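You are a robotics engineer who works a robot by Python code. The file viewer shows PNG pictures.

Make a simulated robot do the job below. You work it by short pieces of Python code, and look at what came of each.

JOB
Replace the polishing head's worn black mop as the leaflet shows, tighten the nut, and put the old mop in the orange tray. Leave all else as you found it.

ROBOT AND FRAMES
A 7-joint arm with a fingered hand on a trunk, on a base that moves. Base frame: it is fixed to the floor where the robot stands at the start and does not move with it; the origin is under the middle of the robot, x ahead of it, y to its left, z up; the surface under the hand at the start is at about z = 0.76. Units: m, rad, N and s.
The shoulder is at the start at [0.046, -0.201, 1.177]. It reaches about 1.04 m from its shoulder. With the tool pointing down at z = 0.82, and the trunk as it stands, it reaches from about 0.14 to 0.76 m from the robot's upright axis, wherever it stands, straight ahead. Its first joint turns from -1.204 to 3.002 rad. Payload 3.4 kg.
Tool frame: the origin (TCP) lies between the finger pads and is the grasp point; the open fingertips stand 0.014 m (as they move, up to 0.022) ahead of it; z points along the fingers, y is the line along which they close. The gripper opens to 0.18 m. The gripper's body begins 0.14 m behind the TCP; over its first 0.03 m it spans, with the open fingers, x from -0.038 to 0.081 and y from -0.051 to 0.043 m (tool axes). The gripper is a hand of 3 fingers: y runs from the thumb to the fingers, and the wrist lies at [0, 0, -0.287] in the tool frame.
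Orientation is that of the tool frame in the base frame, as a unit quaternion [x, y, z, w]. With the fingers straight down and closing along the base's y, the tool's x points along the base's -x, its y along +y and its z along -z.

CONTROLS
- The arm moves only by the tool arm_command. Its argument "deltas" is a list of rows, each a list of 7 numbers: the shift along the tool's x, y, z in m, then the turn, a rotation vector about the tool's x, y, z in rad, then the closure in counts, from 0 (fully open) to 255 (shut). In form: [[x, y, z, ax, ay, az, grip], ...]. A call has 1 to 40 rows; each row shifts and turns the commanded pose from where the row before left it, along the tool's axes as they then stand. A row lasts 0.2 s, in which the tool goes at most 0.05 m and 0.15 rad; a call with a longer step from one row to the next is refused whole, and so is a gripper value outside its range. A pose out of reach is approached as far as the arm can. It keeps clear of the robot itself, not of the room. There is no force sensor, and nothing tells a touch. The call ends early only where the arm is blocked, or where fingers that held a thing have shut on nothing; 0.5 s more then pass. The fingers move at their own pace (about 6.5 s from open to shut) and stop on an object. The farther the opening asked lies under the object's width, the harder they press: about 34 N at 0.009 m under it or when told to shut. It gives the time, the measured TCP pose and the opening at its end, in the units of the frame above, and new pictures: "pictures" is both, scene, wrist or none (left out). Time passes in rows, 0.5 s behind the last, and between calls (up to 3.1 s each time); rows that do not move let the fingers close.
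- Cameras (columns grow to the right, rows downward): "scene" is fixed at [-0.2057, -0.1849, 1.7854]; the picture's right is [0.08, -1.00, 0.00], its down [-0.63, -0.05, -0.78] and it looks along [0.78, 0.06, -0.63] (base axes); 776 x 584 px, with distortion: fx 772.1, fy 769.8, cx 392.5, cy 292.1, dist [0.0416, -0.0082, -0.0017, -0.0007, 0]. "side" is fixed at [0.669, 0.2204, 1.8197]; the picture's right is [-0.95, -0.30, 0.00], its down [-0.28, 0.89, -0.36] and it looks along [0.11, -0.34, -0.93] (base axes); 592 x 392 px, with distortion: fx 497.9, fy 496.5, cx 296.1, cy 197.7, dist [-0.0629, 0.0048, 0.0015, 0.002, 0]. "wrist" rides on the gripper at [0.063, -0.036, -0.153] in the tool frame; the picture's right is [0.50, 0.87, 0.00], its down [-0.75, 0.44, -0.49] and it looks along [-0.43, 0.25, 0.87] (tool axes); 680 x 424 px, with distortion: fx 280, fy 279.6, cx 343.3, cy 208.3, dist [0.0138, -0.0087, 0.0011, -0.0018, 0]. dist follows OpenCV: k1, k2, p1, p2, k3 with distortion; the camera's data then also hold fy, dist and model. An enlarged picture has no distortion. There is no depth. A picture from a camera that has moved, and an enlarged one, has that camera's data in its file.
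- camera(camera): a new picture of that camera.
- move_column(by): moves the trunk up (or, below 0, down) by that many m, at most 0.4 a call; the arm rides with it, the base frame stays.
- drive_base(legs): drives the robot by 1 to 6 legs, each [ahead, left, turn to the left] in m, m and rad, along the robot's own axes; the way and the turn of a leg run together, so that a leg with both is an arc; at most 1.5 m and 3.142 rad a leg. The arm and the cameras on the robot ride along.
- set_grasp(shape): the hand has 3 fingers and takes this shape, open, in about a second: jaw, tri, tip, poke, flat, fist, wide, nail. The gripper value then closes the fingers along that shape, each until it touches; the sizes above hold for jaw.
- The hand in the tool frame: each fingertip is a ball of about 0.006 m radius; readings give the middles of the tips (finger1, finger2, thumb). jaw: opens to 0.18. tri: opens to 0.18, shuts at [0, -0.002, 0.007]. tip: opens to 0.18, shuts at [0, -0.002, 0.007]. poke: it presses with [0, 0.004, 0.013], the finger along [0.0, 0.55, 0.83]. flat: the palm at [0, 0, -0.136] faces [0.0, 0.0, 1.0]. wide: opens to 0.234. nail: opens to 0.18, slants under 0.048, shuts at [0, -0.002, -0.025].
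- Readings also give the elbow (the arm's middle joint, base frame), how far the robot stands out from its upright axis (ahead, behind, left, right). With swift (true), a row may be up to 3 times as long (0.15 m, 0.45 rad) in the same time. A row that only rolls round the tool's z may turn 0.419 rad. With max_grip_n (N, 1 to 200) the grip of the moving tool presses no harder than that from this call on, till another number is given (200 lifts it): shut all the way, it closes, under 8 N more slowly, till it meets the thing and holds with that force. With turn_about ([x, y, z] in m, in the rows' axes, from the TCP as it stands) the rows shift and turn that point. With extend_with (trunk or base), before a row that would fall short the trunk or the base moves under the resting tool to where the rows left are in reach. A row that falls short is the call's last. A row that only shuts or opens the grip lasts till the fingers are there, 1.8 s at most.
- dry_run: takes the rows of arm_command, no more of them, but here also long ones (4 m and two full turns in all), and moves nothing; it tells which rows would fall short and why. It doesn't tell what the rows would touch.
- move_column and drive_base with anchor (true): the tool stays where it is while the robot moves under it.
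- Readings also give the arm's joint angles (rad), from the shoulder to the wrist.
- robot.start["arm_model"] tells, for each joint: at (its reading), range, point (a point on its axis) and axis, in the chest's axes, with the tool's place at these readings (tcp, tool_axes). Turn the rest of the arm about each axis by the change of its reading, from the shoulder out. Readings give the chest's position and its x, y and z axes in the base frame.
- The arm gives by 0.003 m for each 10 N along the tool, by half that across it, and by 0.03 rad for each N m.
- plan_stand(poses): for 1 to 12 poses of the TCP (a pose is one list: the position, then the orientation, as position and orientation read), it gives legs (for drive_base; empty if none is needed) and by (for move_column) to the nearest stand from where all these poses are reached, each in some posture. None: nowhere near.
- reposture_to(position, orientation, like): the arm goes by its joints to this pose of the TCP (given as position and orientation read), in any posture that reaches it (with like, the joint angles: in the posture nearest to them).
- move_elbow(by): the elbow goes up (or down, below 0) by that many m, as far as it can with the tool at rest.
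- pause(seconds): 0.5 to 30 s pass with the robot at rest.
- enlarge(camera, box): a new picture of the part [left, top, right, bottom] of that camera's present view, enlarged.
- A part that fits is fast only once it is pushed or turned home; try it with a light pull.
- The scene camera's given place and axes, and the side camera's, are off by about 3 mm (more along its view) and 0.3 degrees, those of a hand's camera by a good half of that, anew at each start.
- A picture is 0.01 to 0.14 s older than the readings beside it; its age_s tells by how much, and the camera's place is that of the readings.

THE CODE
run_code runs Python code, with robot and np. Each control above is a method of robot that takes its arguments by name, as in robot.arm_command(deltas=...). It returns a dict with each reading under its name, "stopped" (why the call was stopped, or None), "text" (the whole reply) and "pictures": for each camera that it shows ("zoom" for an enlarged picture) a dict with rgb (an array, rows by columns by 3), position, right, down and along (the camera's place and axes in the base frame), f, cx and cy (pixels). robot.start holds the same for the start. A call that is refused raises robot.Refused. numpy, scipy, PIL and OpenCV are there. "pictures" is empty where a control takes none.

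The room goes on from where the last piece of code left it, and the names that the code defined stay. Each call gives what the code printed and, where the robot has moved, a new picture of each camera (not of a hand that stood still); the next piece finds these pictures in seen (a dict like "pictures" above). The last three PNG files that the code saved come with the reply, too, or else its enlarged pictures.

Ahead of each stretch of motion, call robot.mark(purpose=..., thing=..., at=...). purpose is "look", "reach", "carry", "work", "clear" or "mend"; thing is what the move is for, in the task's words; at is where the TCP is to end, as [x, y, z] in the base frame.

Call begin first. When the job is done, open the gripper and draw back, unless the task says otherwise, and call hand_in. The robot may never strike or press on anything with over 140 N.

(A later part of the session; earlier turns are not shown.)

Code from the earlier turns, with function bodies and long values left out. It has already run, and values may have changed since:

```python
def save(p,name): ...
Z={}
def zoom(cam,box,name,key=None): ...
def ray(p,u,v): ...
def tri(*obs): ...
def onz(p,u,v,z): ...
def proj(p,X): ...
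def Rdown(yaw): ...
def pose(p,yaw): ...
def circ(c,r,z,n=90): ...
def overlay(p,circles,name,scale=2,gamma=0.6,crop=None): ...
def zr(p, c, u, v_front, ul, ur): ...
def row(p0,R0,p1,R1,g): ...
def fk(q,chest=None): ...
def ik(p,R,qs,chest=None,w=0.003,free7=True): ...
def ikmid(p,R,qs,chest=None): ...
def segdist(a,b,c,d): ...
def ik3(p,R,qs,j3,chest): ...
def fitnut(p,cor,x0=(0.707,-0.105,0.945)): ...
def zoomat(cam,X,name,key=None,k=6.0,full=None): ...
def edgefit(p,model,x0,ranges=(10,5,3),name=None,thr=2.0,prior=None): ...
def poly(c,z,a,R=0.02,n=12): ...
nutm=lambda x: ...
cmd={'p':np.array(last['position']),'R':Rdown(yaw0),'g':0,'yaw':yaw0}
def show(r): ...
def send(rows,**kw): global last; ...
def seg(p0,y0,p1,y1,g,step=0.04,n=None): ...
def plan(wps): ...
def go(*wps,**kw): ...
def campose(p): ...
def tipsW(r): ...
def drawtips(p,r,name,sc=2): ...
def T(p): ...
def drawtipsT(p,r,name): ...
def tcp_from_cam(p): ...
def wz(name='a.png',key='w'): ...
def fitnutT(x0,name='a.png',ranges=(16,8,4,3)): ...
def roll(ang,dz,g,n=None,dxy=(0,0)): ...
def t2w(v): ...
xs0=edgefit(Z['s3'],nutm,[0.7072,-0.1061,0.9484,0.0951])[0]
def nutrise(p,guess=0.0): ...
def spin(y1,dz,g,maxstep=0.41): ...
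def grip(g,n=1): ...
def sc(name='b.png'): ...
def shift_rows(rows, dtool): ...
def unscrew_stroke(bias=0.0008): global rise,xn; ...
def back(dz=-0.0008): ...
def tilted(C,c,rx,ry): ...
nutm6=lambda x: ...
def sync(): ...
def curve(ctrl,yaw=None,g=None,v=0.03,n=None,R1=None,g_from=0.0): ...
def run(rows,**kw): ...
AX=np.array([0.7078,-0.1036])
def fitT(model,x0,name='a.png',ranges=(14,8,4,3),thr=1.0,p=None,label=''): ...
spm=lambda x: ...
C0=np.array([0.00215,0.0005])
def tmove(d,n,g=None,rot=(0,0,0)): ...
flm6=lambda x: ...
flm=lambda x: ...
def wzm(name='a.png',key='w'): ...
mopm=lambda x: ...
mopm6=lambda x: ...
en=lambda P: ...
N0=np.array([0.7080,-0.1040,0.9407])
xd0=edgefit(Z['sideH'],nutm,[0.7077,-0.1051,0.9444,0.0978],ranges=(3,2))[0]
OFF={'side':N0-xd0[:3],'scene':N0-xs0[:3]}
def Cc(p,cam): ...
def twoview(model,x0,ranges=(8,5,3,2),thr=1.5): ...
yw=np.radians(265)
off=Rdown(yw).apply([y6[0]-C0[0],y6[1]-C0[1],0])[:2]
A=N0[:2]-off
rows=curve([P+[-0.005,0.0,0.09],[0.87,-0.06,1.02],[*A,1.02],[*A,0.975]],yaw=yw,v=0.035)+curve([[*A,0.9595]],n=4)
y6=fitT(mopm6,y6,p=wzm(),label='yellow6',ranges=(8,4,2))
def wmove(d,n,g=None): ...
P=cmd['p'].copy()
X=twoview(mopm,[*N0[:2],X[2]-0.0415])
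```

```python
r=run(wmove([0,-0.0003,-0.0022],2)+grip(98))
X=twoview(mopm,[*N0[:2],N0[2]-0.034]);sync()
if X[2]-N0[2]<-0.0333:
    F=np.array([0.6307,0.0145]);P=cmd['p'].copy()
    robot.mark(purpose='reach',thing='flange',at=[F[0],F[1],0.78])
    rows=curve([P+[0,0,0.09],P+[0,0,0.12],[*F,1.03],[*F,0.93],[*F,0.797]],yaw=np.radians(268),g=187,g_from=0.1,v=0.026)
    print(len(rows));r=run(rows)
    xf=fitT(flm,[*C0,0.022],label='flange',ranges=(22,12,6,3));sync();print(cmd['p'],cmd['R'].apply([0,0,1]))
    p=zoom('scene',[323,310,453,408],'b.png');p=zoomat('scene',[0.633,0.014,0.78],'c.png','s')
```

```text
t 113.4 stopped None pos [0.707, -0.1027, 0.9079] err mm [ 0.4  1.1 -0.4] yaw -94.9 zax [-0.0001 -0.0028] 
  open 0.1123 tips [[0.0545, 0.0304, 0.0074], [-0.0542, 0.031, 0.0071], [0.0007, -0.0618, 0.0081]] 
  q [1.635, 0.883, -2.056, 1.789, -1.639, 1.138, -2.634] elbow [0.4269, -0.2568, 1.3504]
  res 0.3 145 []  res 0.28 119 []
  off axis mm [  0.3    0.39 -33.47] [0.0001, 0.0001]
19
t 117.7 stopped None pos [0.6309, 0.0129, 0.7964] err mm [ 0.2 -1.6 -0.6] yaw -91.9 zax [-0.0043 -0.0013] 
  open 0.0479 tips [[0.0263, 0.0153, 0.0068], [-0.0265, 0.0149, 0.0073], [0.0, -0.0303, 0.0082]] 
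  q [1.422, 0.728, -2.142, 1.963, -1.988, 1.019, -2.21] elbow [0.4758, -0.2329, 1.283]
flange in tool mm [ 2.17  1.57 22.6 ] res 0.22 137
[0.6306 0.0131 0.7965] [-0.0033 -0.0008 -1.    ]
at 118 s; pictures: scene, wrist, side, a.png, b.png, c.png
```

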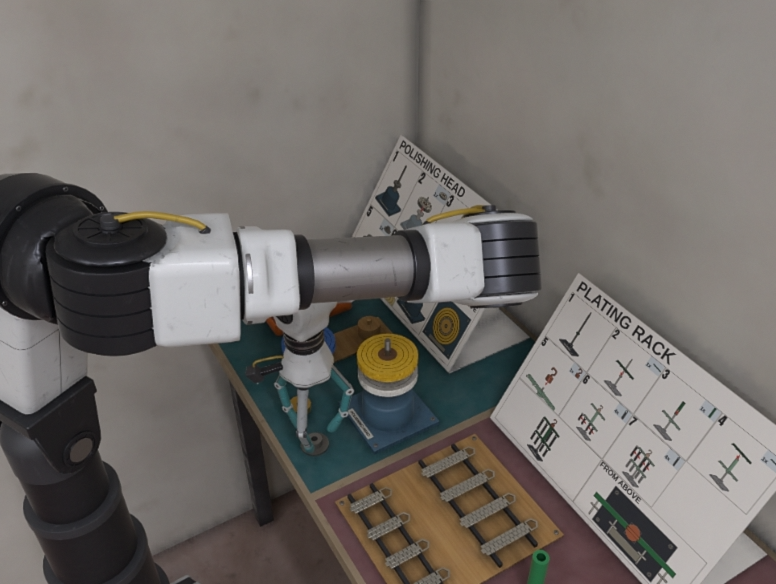

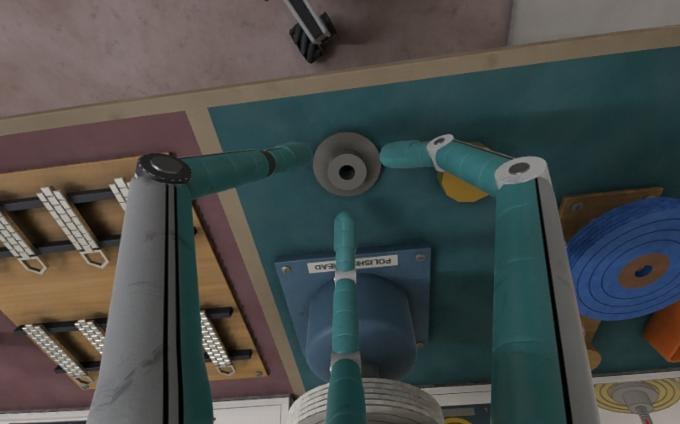

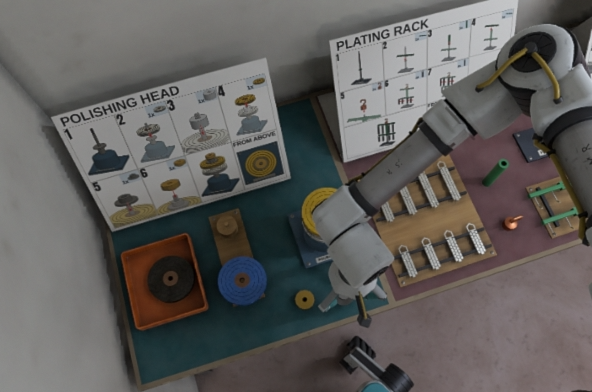

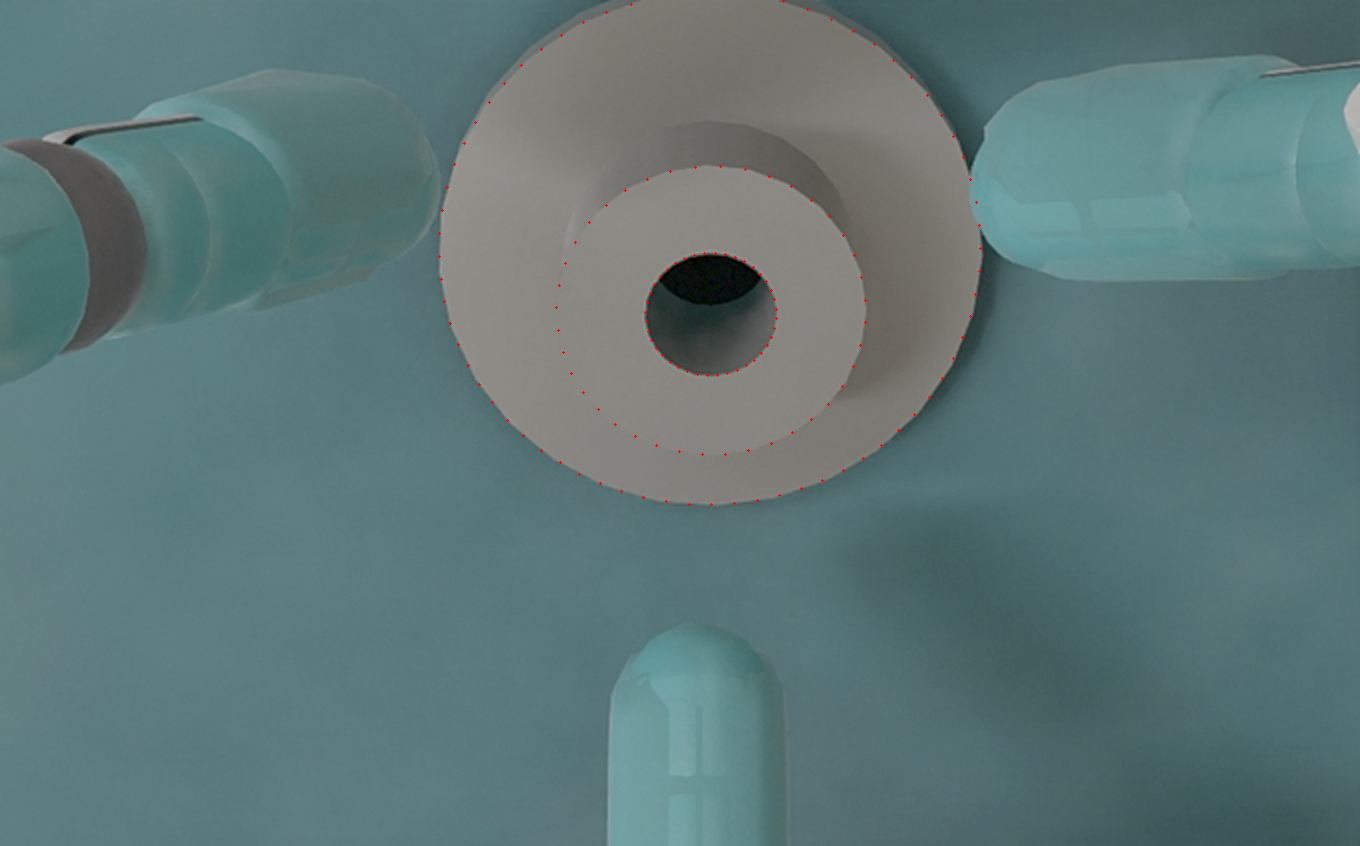

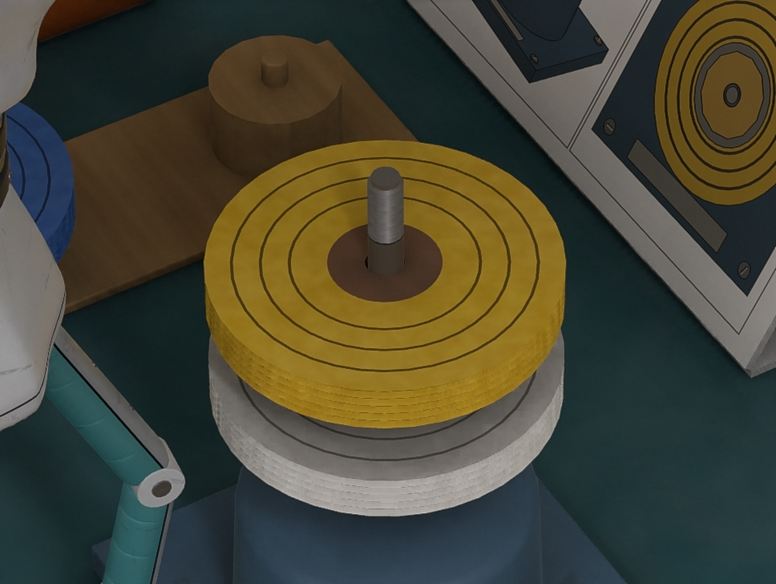

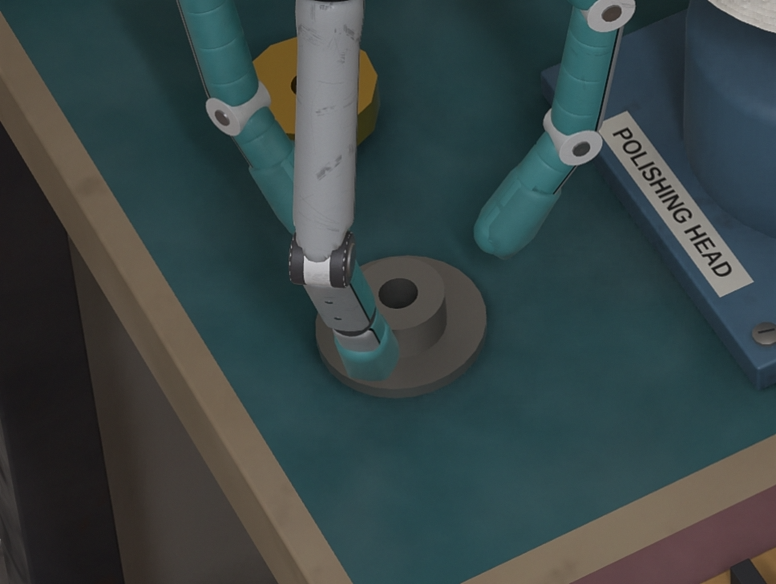

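```python
r=run(tmove([0.0001,0.0009,0.019],4)+grip(240,2),max_grip_n=15)
xf=fitT(flm,[*C0,0.004],label='flange',ranges=(12,6,3,2));f6=fitT(flm6,[*xf,0,0],label='flange6',ranges=(3,2),p=Z['w'],name='c.png');sync()
if not r['stopped'] and r['opening']>0.018:
    robot.mark(purpose='carry',thing='flange: back onto the spindle',at=[AX[0],AX[1],0.926])
    r=run(wmove([0,0,0.012],3))
    xf=fitT(flm,xf,label='flange',ranges=(5,3,2));f6=fitT(flm6,[*xf,0,0],label='flange6',ranges=(3,2),p=Z['w']);sync()
p=zoomat('scene',[0.633,0.014,0.78],'b.png','s')
```

```text
t 120.0 stopped None pos [0.6311, 0.0133, 0.7771] err mm [-0.4  0.2 -0.4] yaw -91.9 zax [-0.0014 -0.0014] 
  open 0.0326 tips [[0.0211, 0.0132, 0.0079], [-0.0211, 0.0138, 0.0062], [0.0002, -0.0209, 0.0067]] 
  q [1.388, 0.712, -2.147, 1.925, -2.011, 0.997, -2.21] elbow [0.4806, -0.2288, 1.2721]
flange in tool mm [2.38 1.37 3.94] res 0.25 136
flange6 in tool mm [2.43 1.35 3.76 5.85 3.38] res 0.23 135
t 121.1 stopped None pos [0.6312, 0.0137, 0.79] err mm [-0.4  0.7  1.1] yaw -91.9 zax [-0.0014 -0.0014] 
  open 0.0327 tips [[0.0211, 0.0132, 0.0079], [-0.0199, 0.0141, 0.008], [0.0002, -0.0209, 0.0067]] 
  q [1.407, 0.721, -2.14, 1.948, -1.995, 1.014, -2.21] elbow [0.4777, -0.2336, 1.2767]
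flange in tool mm [2.53 1.63 3.91] res 0.26 140
flange6 in tool mm [ 2.57  1.64  3.77 11.01  1.97] res 0.24 142
at 121 s; pictures: scene, wrist, side, c.png, a.png, b.png
```

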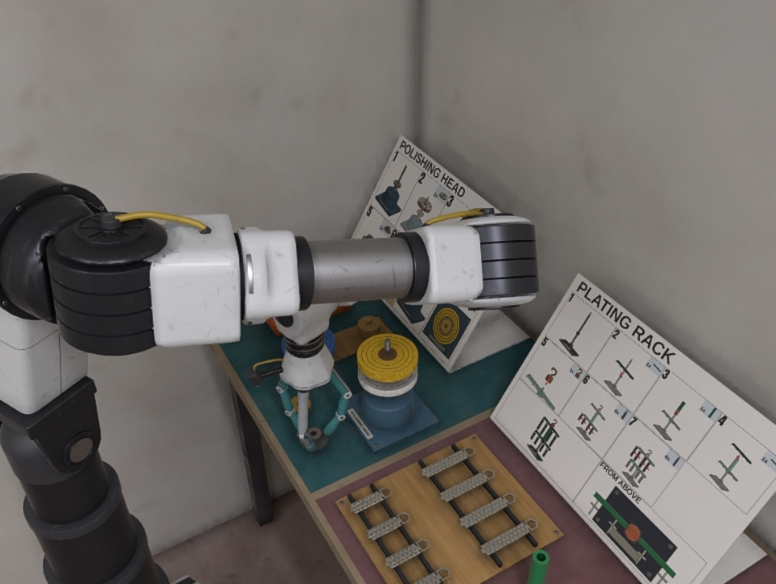

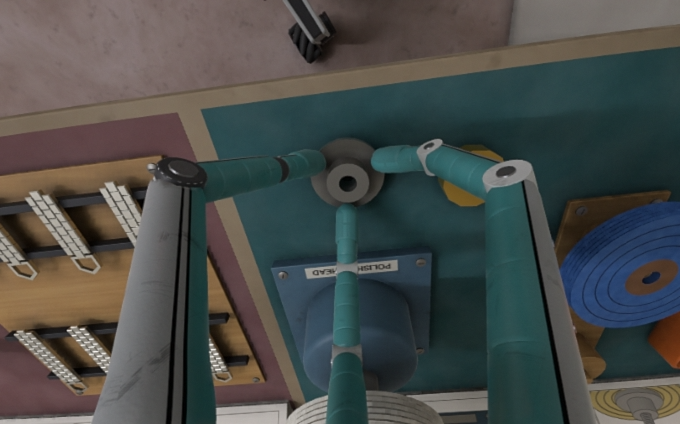

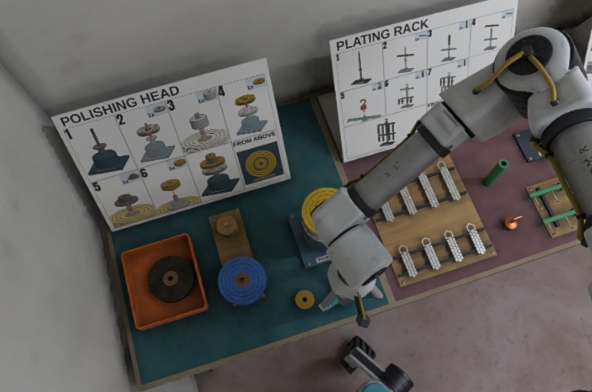

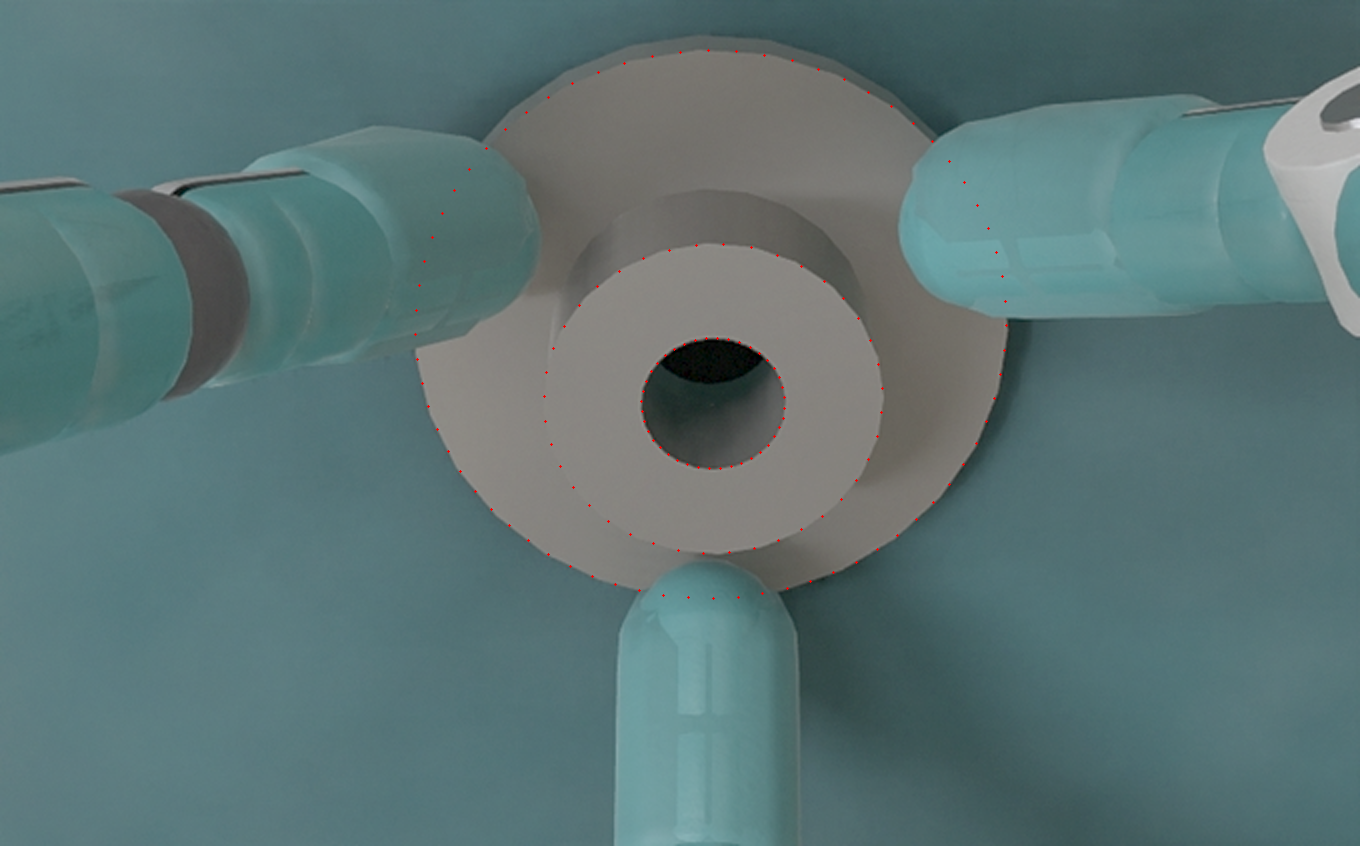

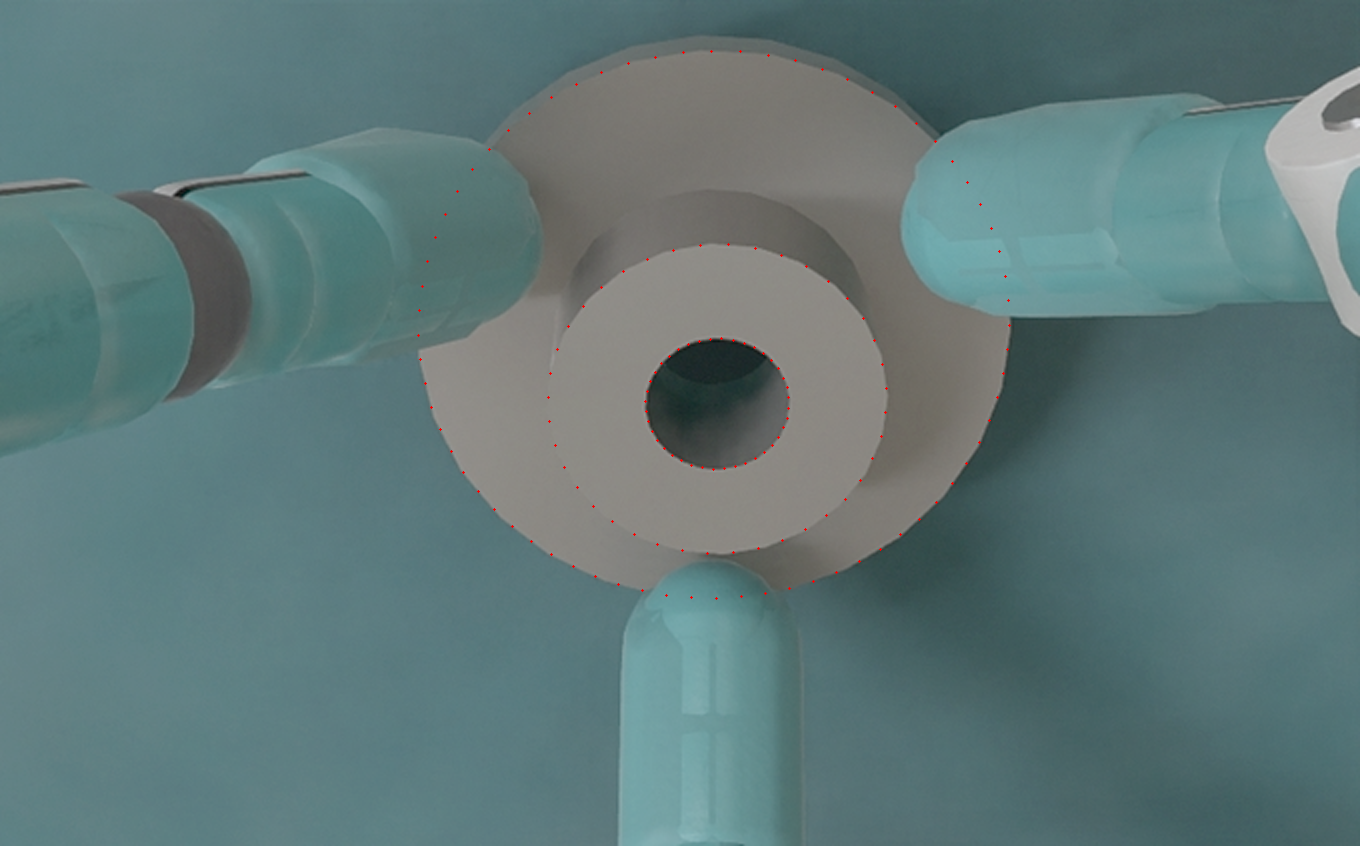

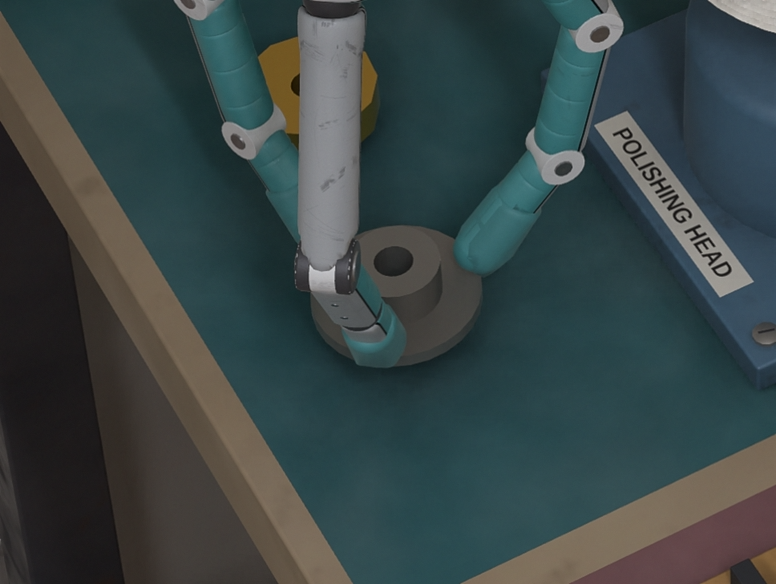

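```python
yw=np.radians(262);A=N0[:2]-Rdown(yw).apply([xf[0]-C0[0],xf[1]-C0[1],0])[:2];P=cmd['p'].copy()
rows=curve([[P[0],P[1],0.95],[P[0],P[1],1.03],[*A,1.03],[*A,0.977]],yaw=yw,v=0.032)+curve([[*A,0.962]],n=4)
r=run(rows)
xf=fitT(flm,xf,label='flange',ranges=(5,3,2));f6=fitT(flm6,[*xf,0,0],label='flange6',ranges=(3,2),p=Z['w']);sync();print(cmd['p'],cmd['R'].apply([0,0,1]))
flmW=lambda x:[circ(x,0.024,x[2]-0.012,70),circ(x,0.013,x[2],40),circ(x,0.0055,x[2],60)]
X=twoview(flmW,[*N0[:2],cmd['p'][2]-xf[2]],ranges=(7,4,3,2))
```

```text
t 125.2 stopped None pos [0.7062, -0.1028, 0.961] err mm [-0.6  1.4 -1. ] yaw -97.7 zax [ 0.0038 -0.0073] 
  open 0.0327 tips [[0.0209, 0.0134, 0.0083], [-0.0199, 0.0141, 0.008], [0.0002, -0.0209, 0.0067]] 
  q [1.716, 0.923, -2.011, 1.843, -1.59, 1.234, -2.59] elbow [0.4122, -0.2617, 1.3712]
flange in tool mm [2.61 1.72 3.83] res 0.26 133
flange6 in tool mm [ 2.58  1.77  3.91 12.82  1.11] res 0.21 133
[ 0.7062 -0.1036  0.9614] [ 0.0033 -0.0068 -1.    ]
  res 0.5 123 []  res 0.24 135 []
  off axis mm [-0.34 -0.08 18.39] [0.0001, 0.0001]
at 125 s; pictures: scene, wrist, side, a.png, b.png, c.png
```

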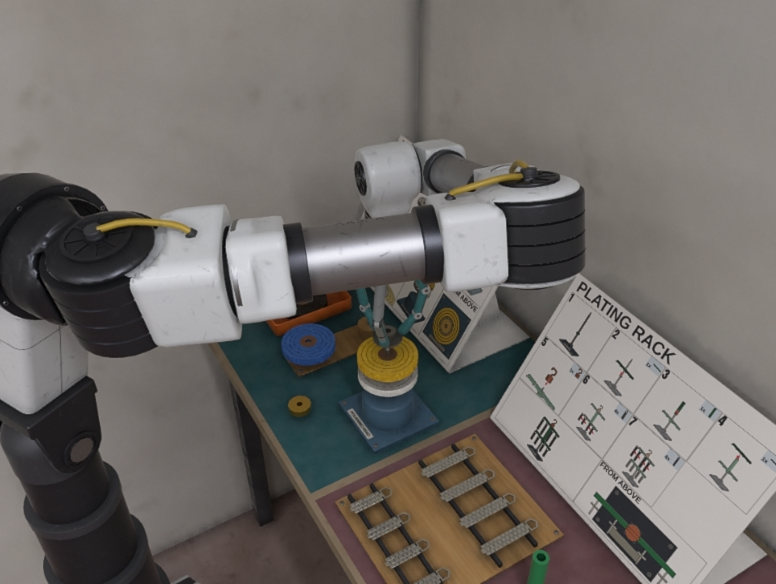

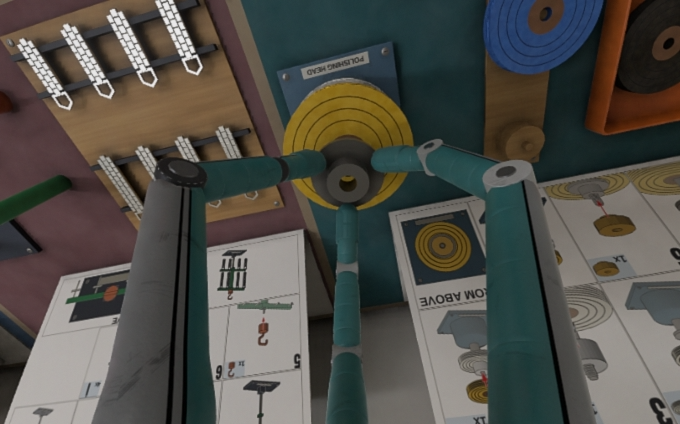

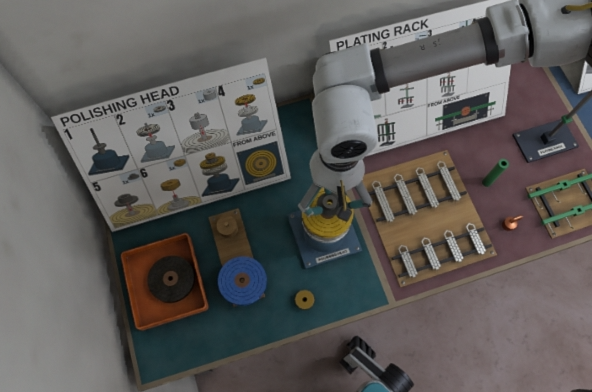

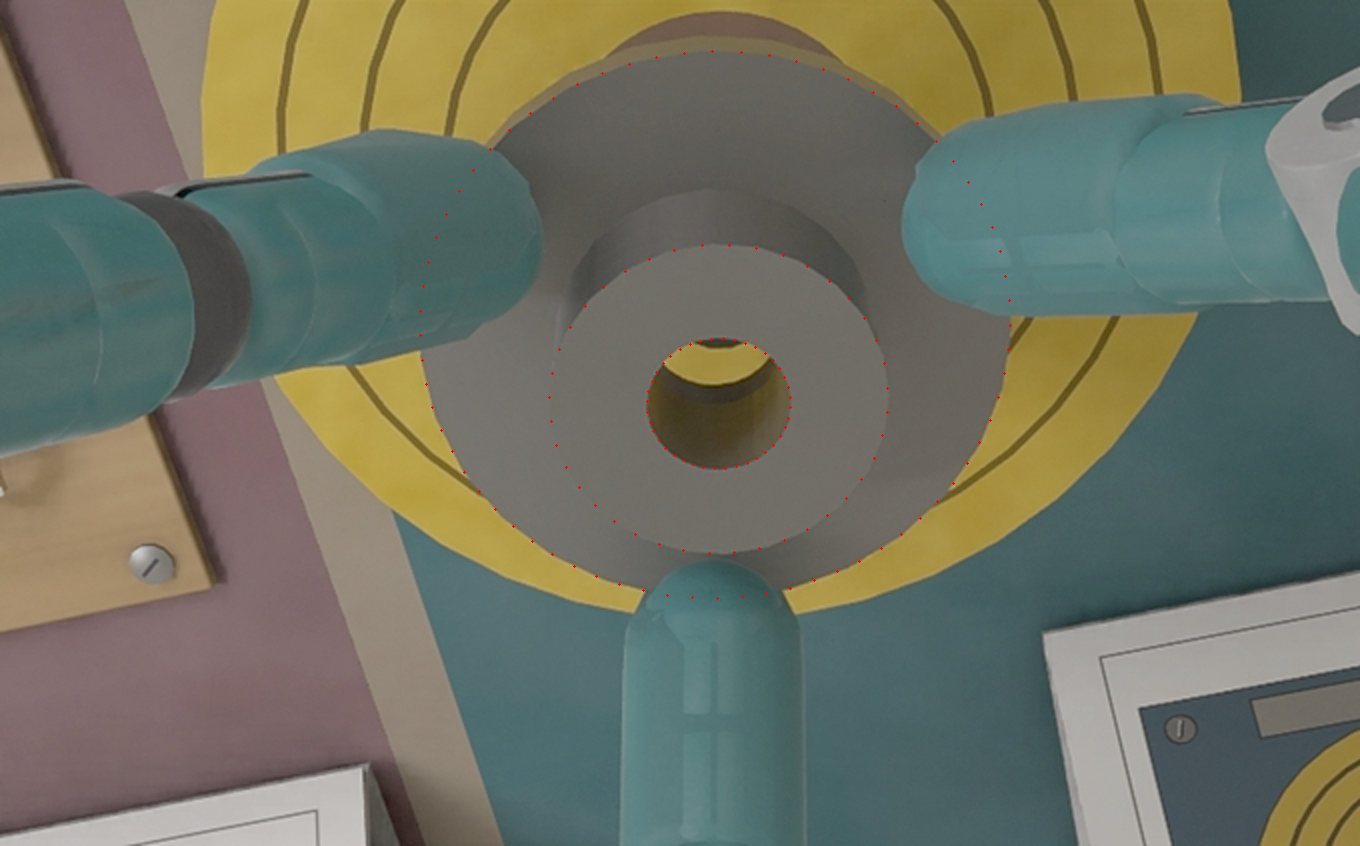

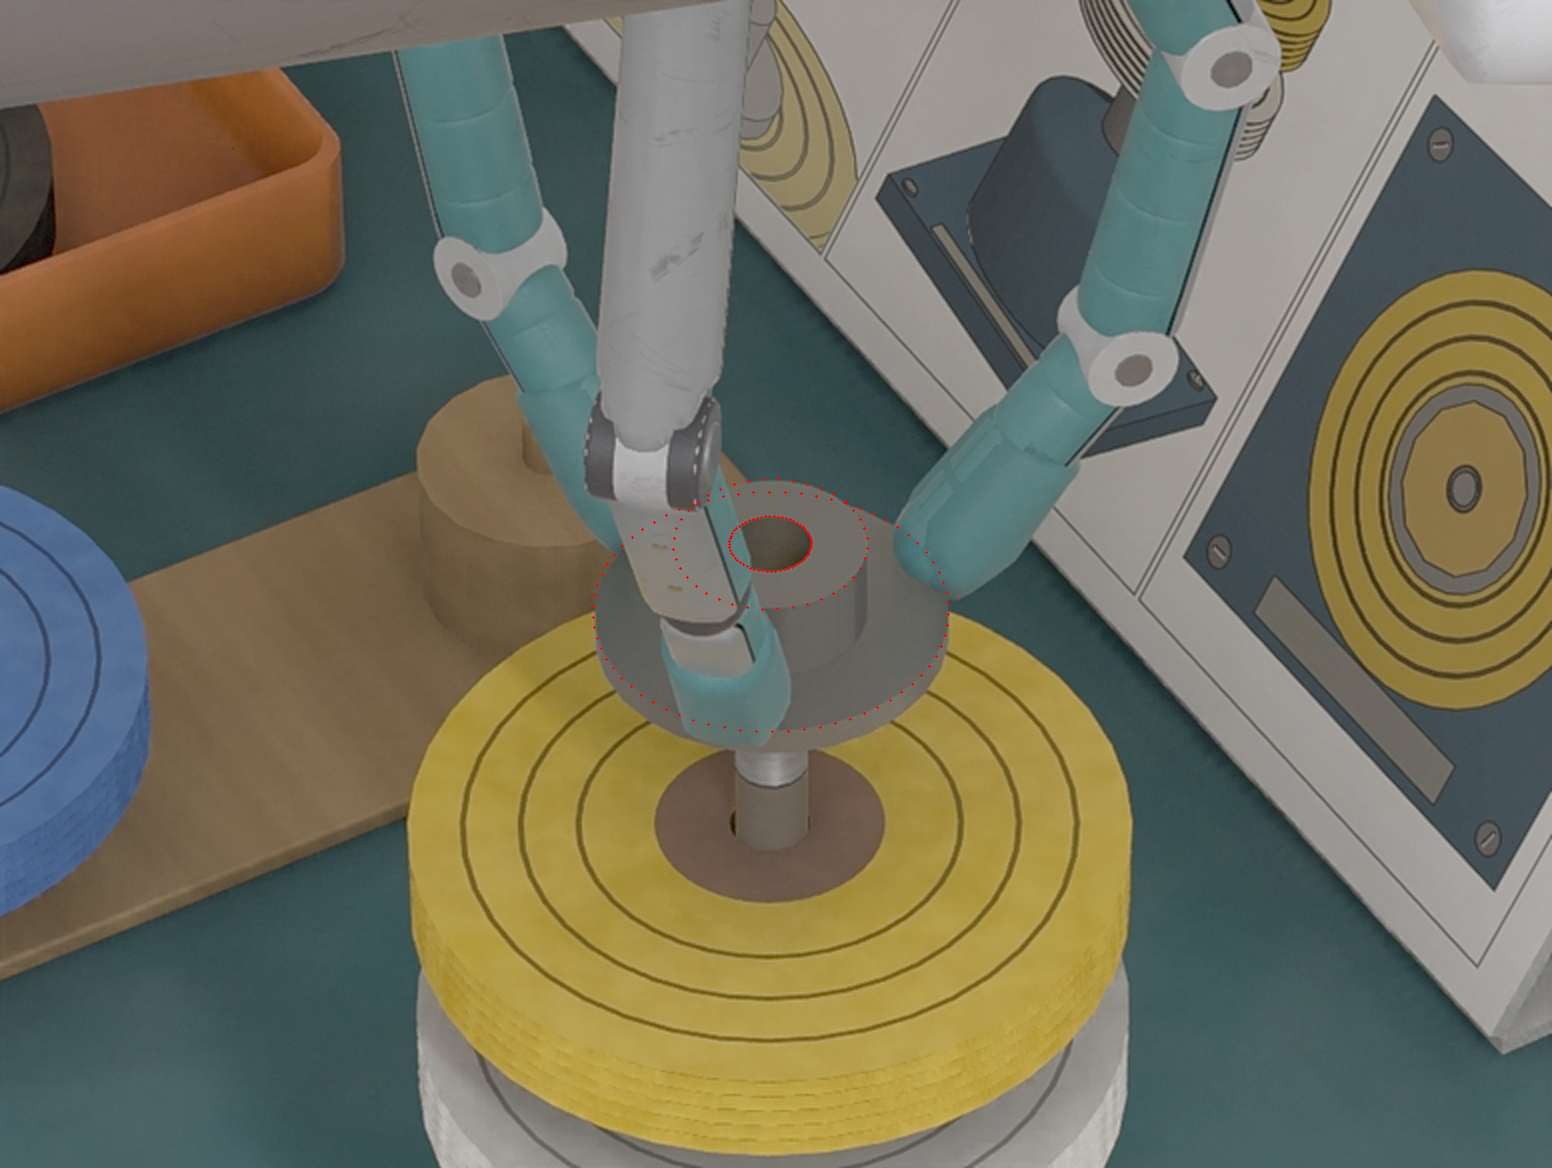

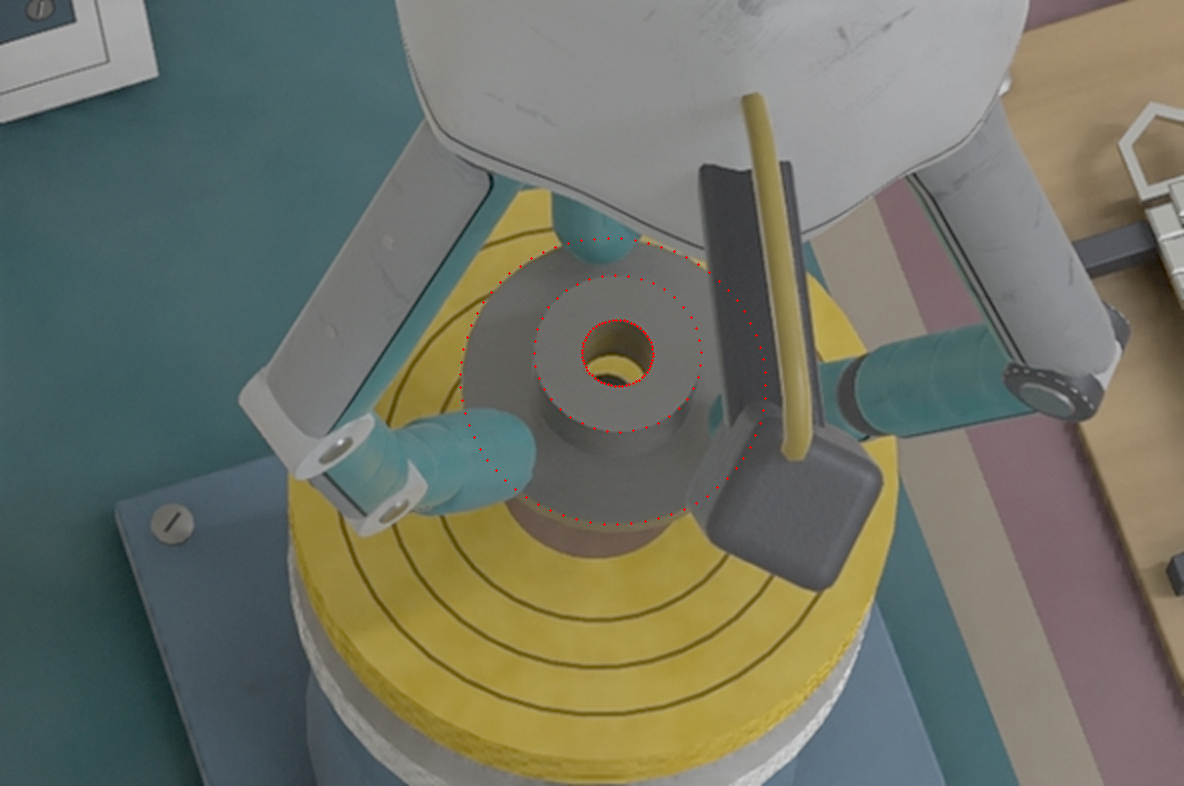

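```python
z0=X[2]
r=run(wmove([0.00035,0.00015,-0.003],2)+wmove([0,0,-0.0055],3))
x1=fitT(flm,xf,label='flange',ranges=(5,3,2));sync()
X=twoview(flmW,[*N0[:2],z0-0.008],ranges=(7,4,3,2))
if not r['stopped'] and z0-X[2]>0.007 and abs(x1[2]-xf[2])<0.0008:
    d=N0+[0,0,-0.0185]-X;d[:2]*=0.7
    r=run(wmove(d,8))
    x1=fitT(flm,xf,label='flange',ranges=(5,3,2));sync()
    X=twoview(flmW,[*N0[:2],N0[2]-0.0175],ranges=(7,4,3,2))
```

```text
t 126.8 stopped None pos [0.7071, -0.1033, 0.9535] err mm [0.6 0.1 0.6] yaw -97.9 zax [ 0.0039 -0.0045] 
  open 0.0327 tips [[0.0209, 0.0134, 0.0083], [-0.0199, 0.0141, 0.008], [0.0002, -0.0209, 0.0067]] 
  q [1.702, 0.918, -2.014, 1.838, -1.6, 1.222, -2.588] elbow [0.4147, -0.2594, 1.3656]
flange in tool mm [2.63 1.71 3.76] res 0.26 131
  res 0.49 130 []  res 0.24 134 []
  off axis mm [ 0.37  0.35 10.23] [0.0001, 0.0001]
t 128.8 stopped None pos [0.7052, -0.1036, 0.9252] err mm [-1.5  0.4  0.5] yaw -98.2 zax [ 0.0009 -0.0072] 
  open 0.0328 tips [[0.0213, 0.0133, 0.0068], [-0.0199, 0.0132, 0.007], [0.0002, -0.0209, 0.0067]] 
  q [1.646, 0.901, -2.026, 1.806, -1.635, 1.173, -2.578] elbow [0.4204, -0.2578, 1.3557]
flange in tool mm [2.58 1.73 3.89] res 0.28 121
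  res 0.45 111 []  res 0.38 92 []
  off axis mm [ -0.24   0.26 -17.36] [0.0001, 0.0001]
at 129 s; pictures: scene, wrist, side, a.png, b.png, c.png
```

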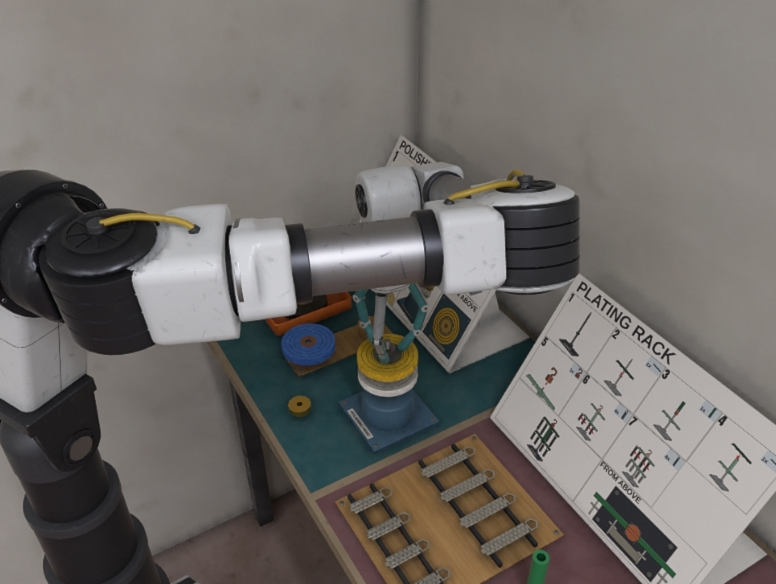

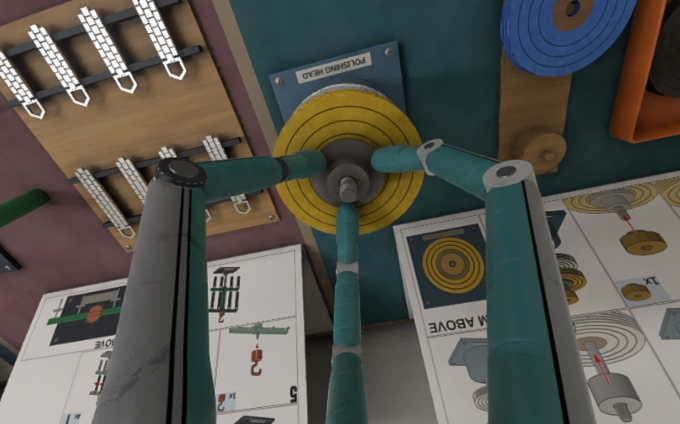

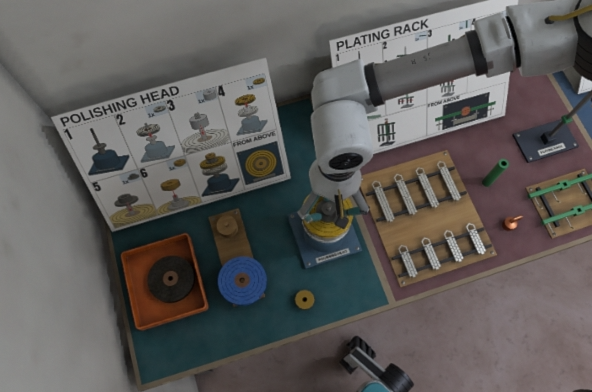

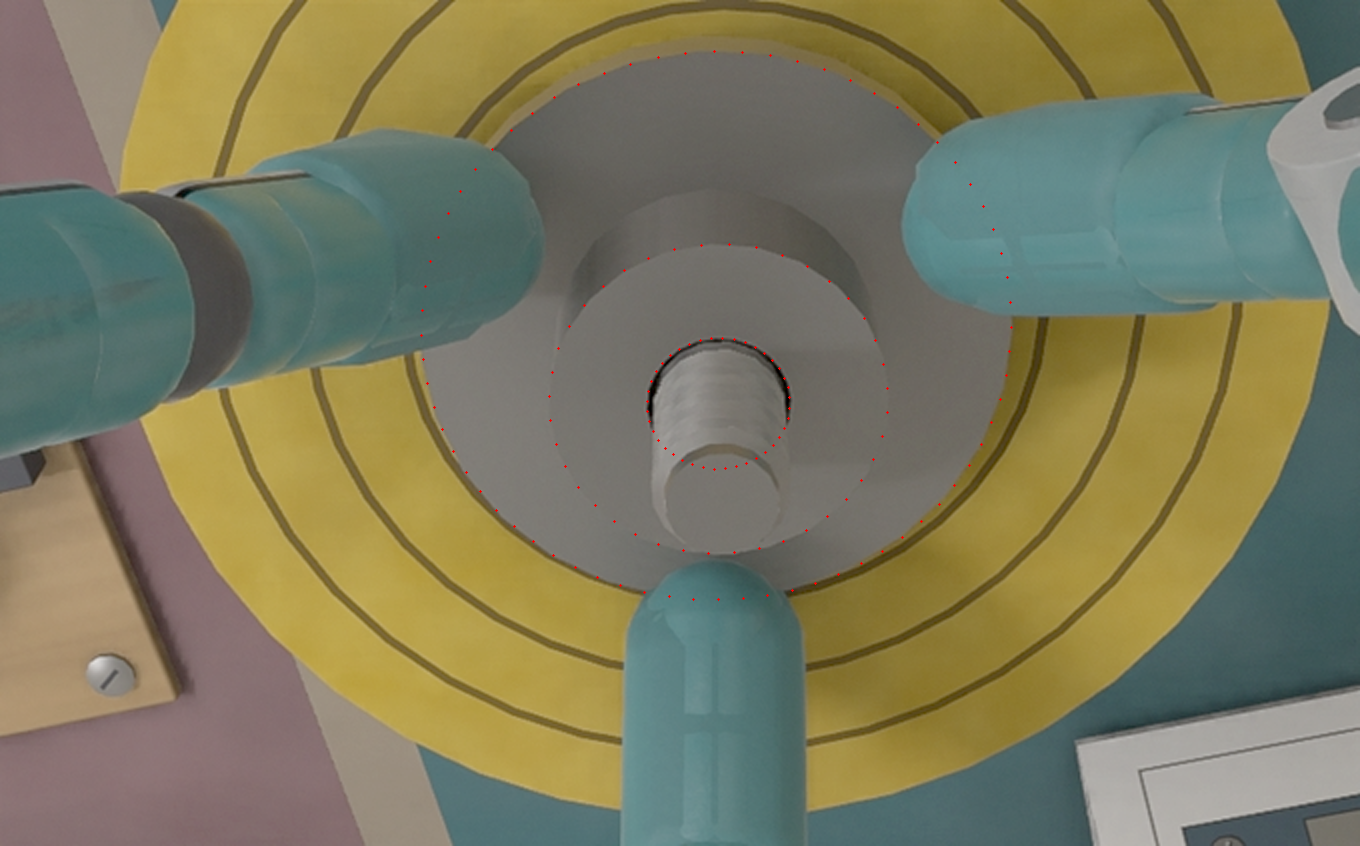

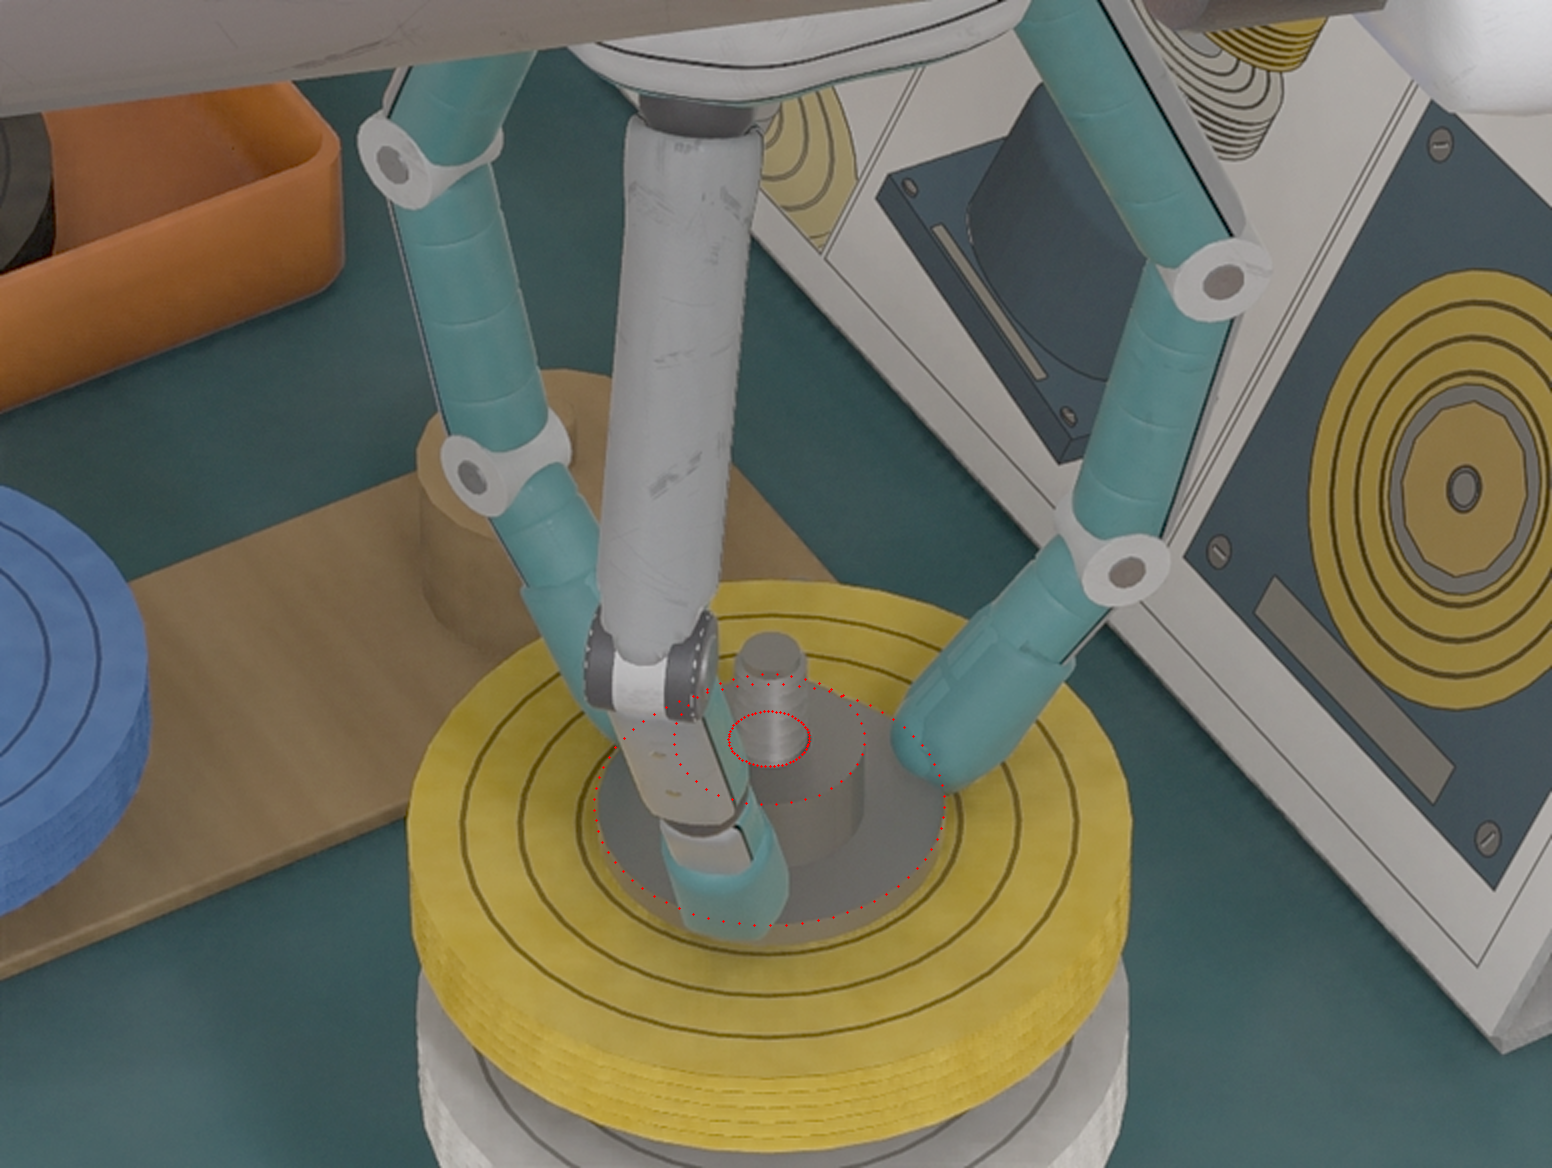

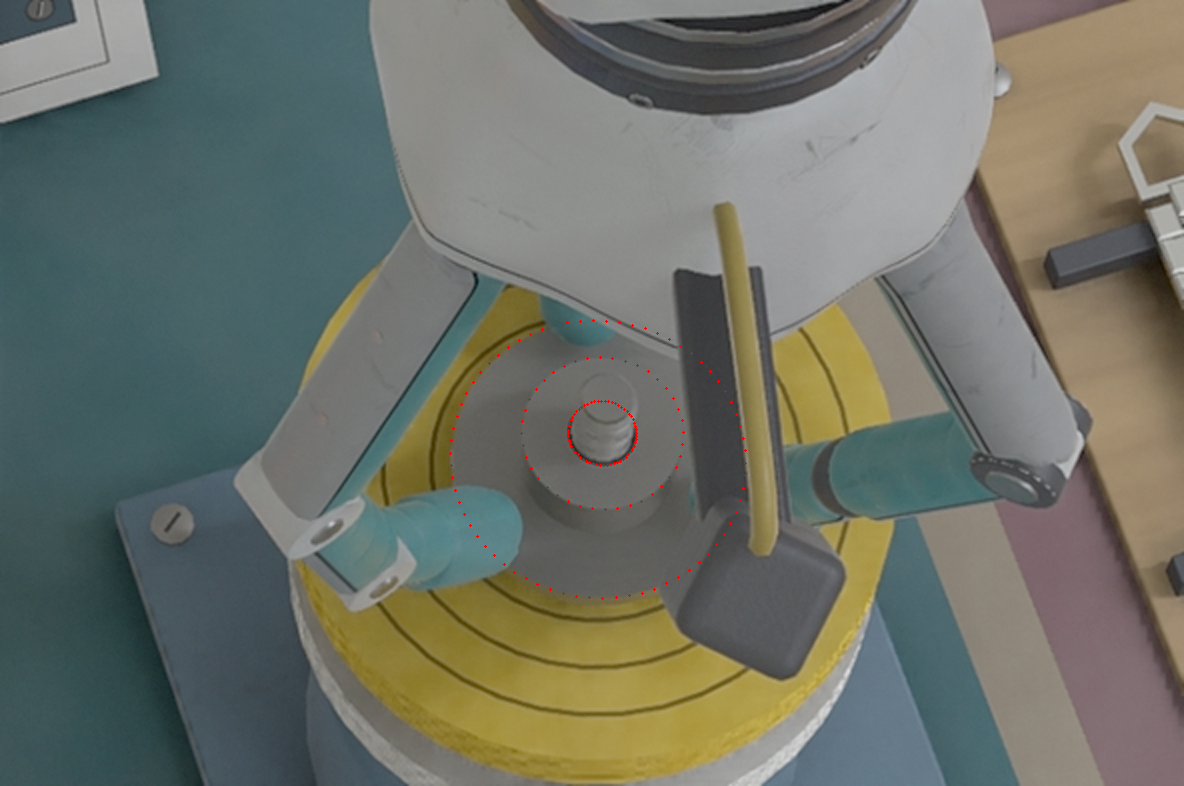

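```python
robot.mark(purpose='clear',thing='flange',at=list(map(float,cmd['p'])))
r=run(grip(180));sync();P=cmd['p'].copy()
robot.mark(purpose='reach',thing='nut',at=[0.7052,0.0526,0.778])
rows=curve([P+[0,0,0.08],P+[0,0,0.10],[0.7052,0.0526,1.02],[0.7052,0.0526,0.92],[0.7052,0.0526,0.797]],yaw=np.radians(269.3),g=178,v=0.036)
r=run(rows)
xn=fitnutT([*C0,0.0204,np.radians(15)],'a.png',ranges=(22,12,6,3));sync();print(cmd['p'],cmd['R'].apply([0,0,1]))
p=zoom('scene',[323,290,453,388],'b.png')
```

```text
t 129.8 stopped None pos [0.7064, -0.1046, 0.9239] err mm [ 1.  -0.4 -1.7] yaw -98.2 zax [-0.0004 -0.0056] 
  open 0.0535 tips [[0.0288, 0.0172, 0.0066], [-0.0298, 0.0173, 0.007], [0.0, -0.0326, 0.0067]] 
  q [1.642, 0.901, -2.026, 1.805, -1.635, 1.171, -2.58] elbow [0.4234, -0.2606, 1.3553]
t 133.1 stopped None pos [0.7055, 0.0555, 0.7986] err mm [0.3 2.9 1.6] yaw -90.5 zax [0.0028 0.0028] 
  open 0.0534 tips [[0.0293, 0.0157, 0.0076], [-0.0298, 0.0173, 0.007], [0.0, -0.0326, 0.0067]] 
  q [1.426, 0.527, -2.101, 1.789, -1.869, 1.018, -2.241] elbow [0.5431, -0.1967, 1.2817]
nut in tool mm [-0.21  0.01 21.65] ang 15.32 res 0.0 90
[0.7058 0.0549 0.7982] [ 0.0029  0.0031 -1.    ]
at 133 s; pictures: scene, wrist, side, a.png, b.png
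```

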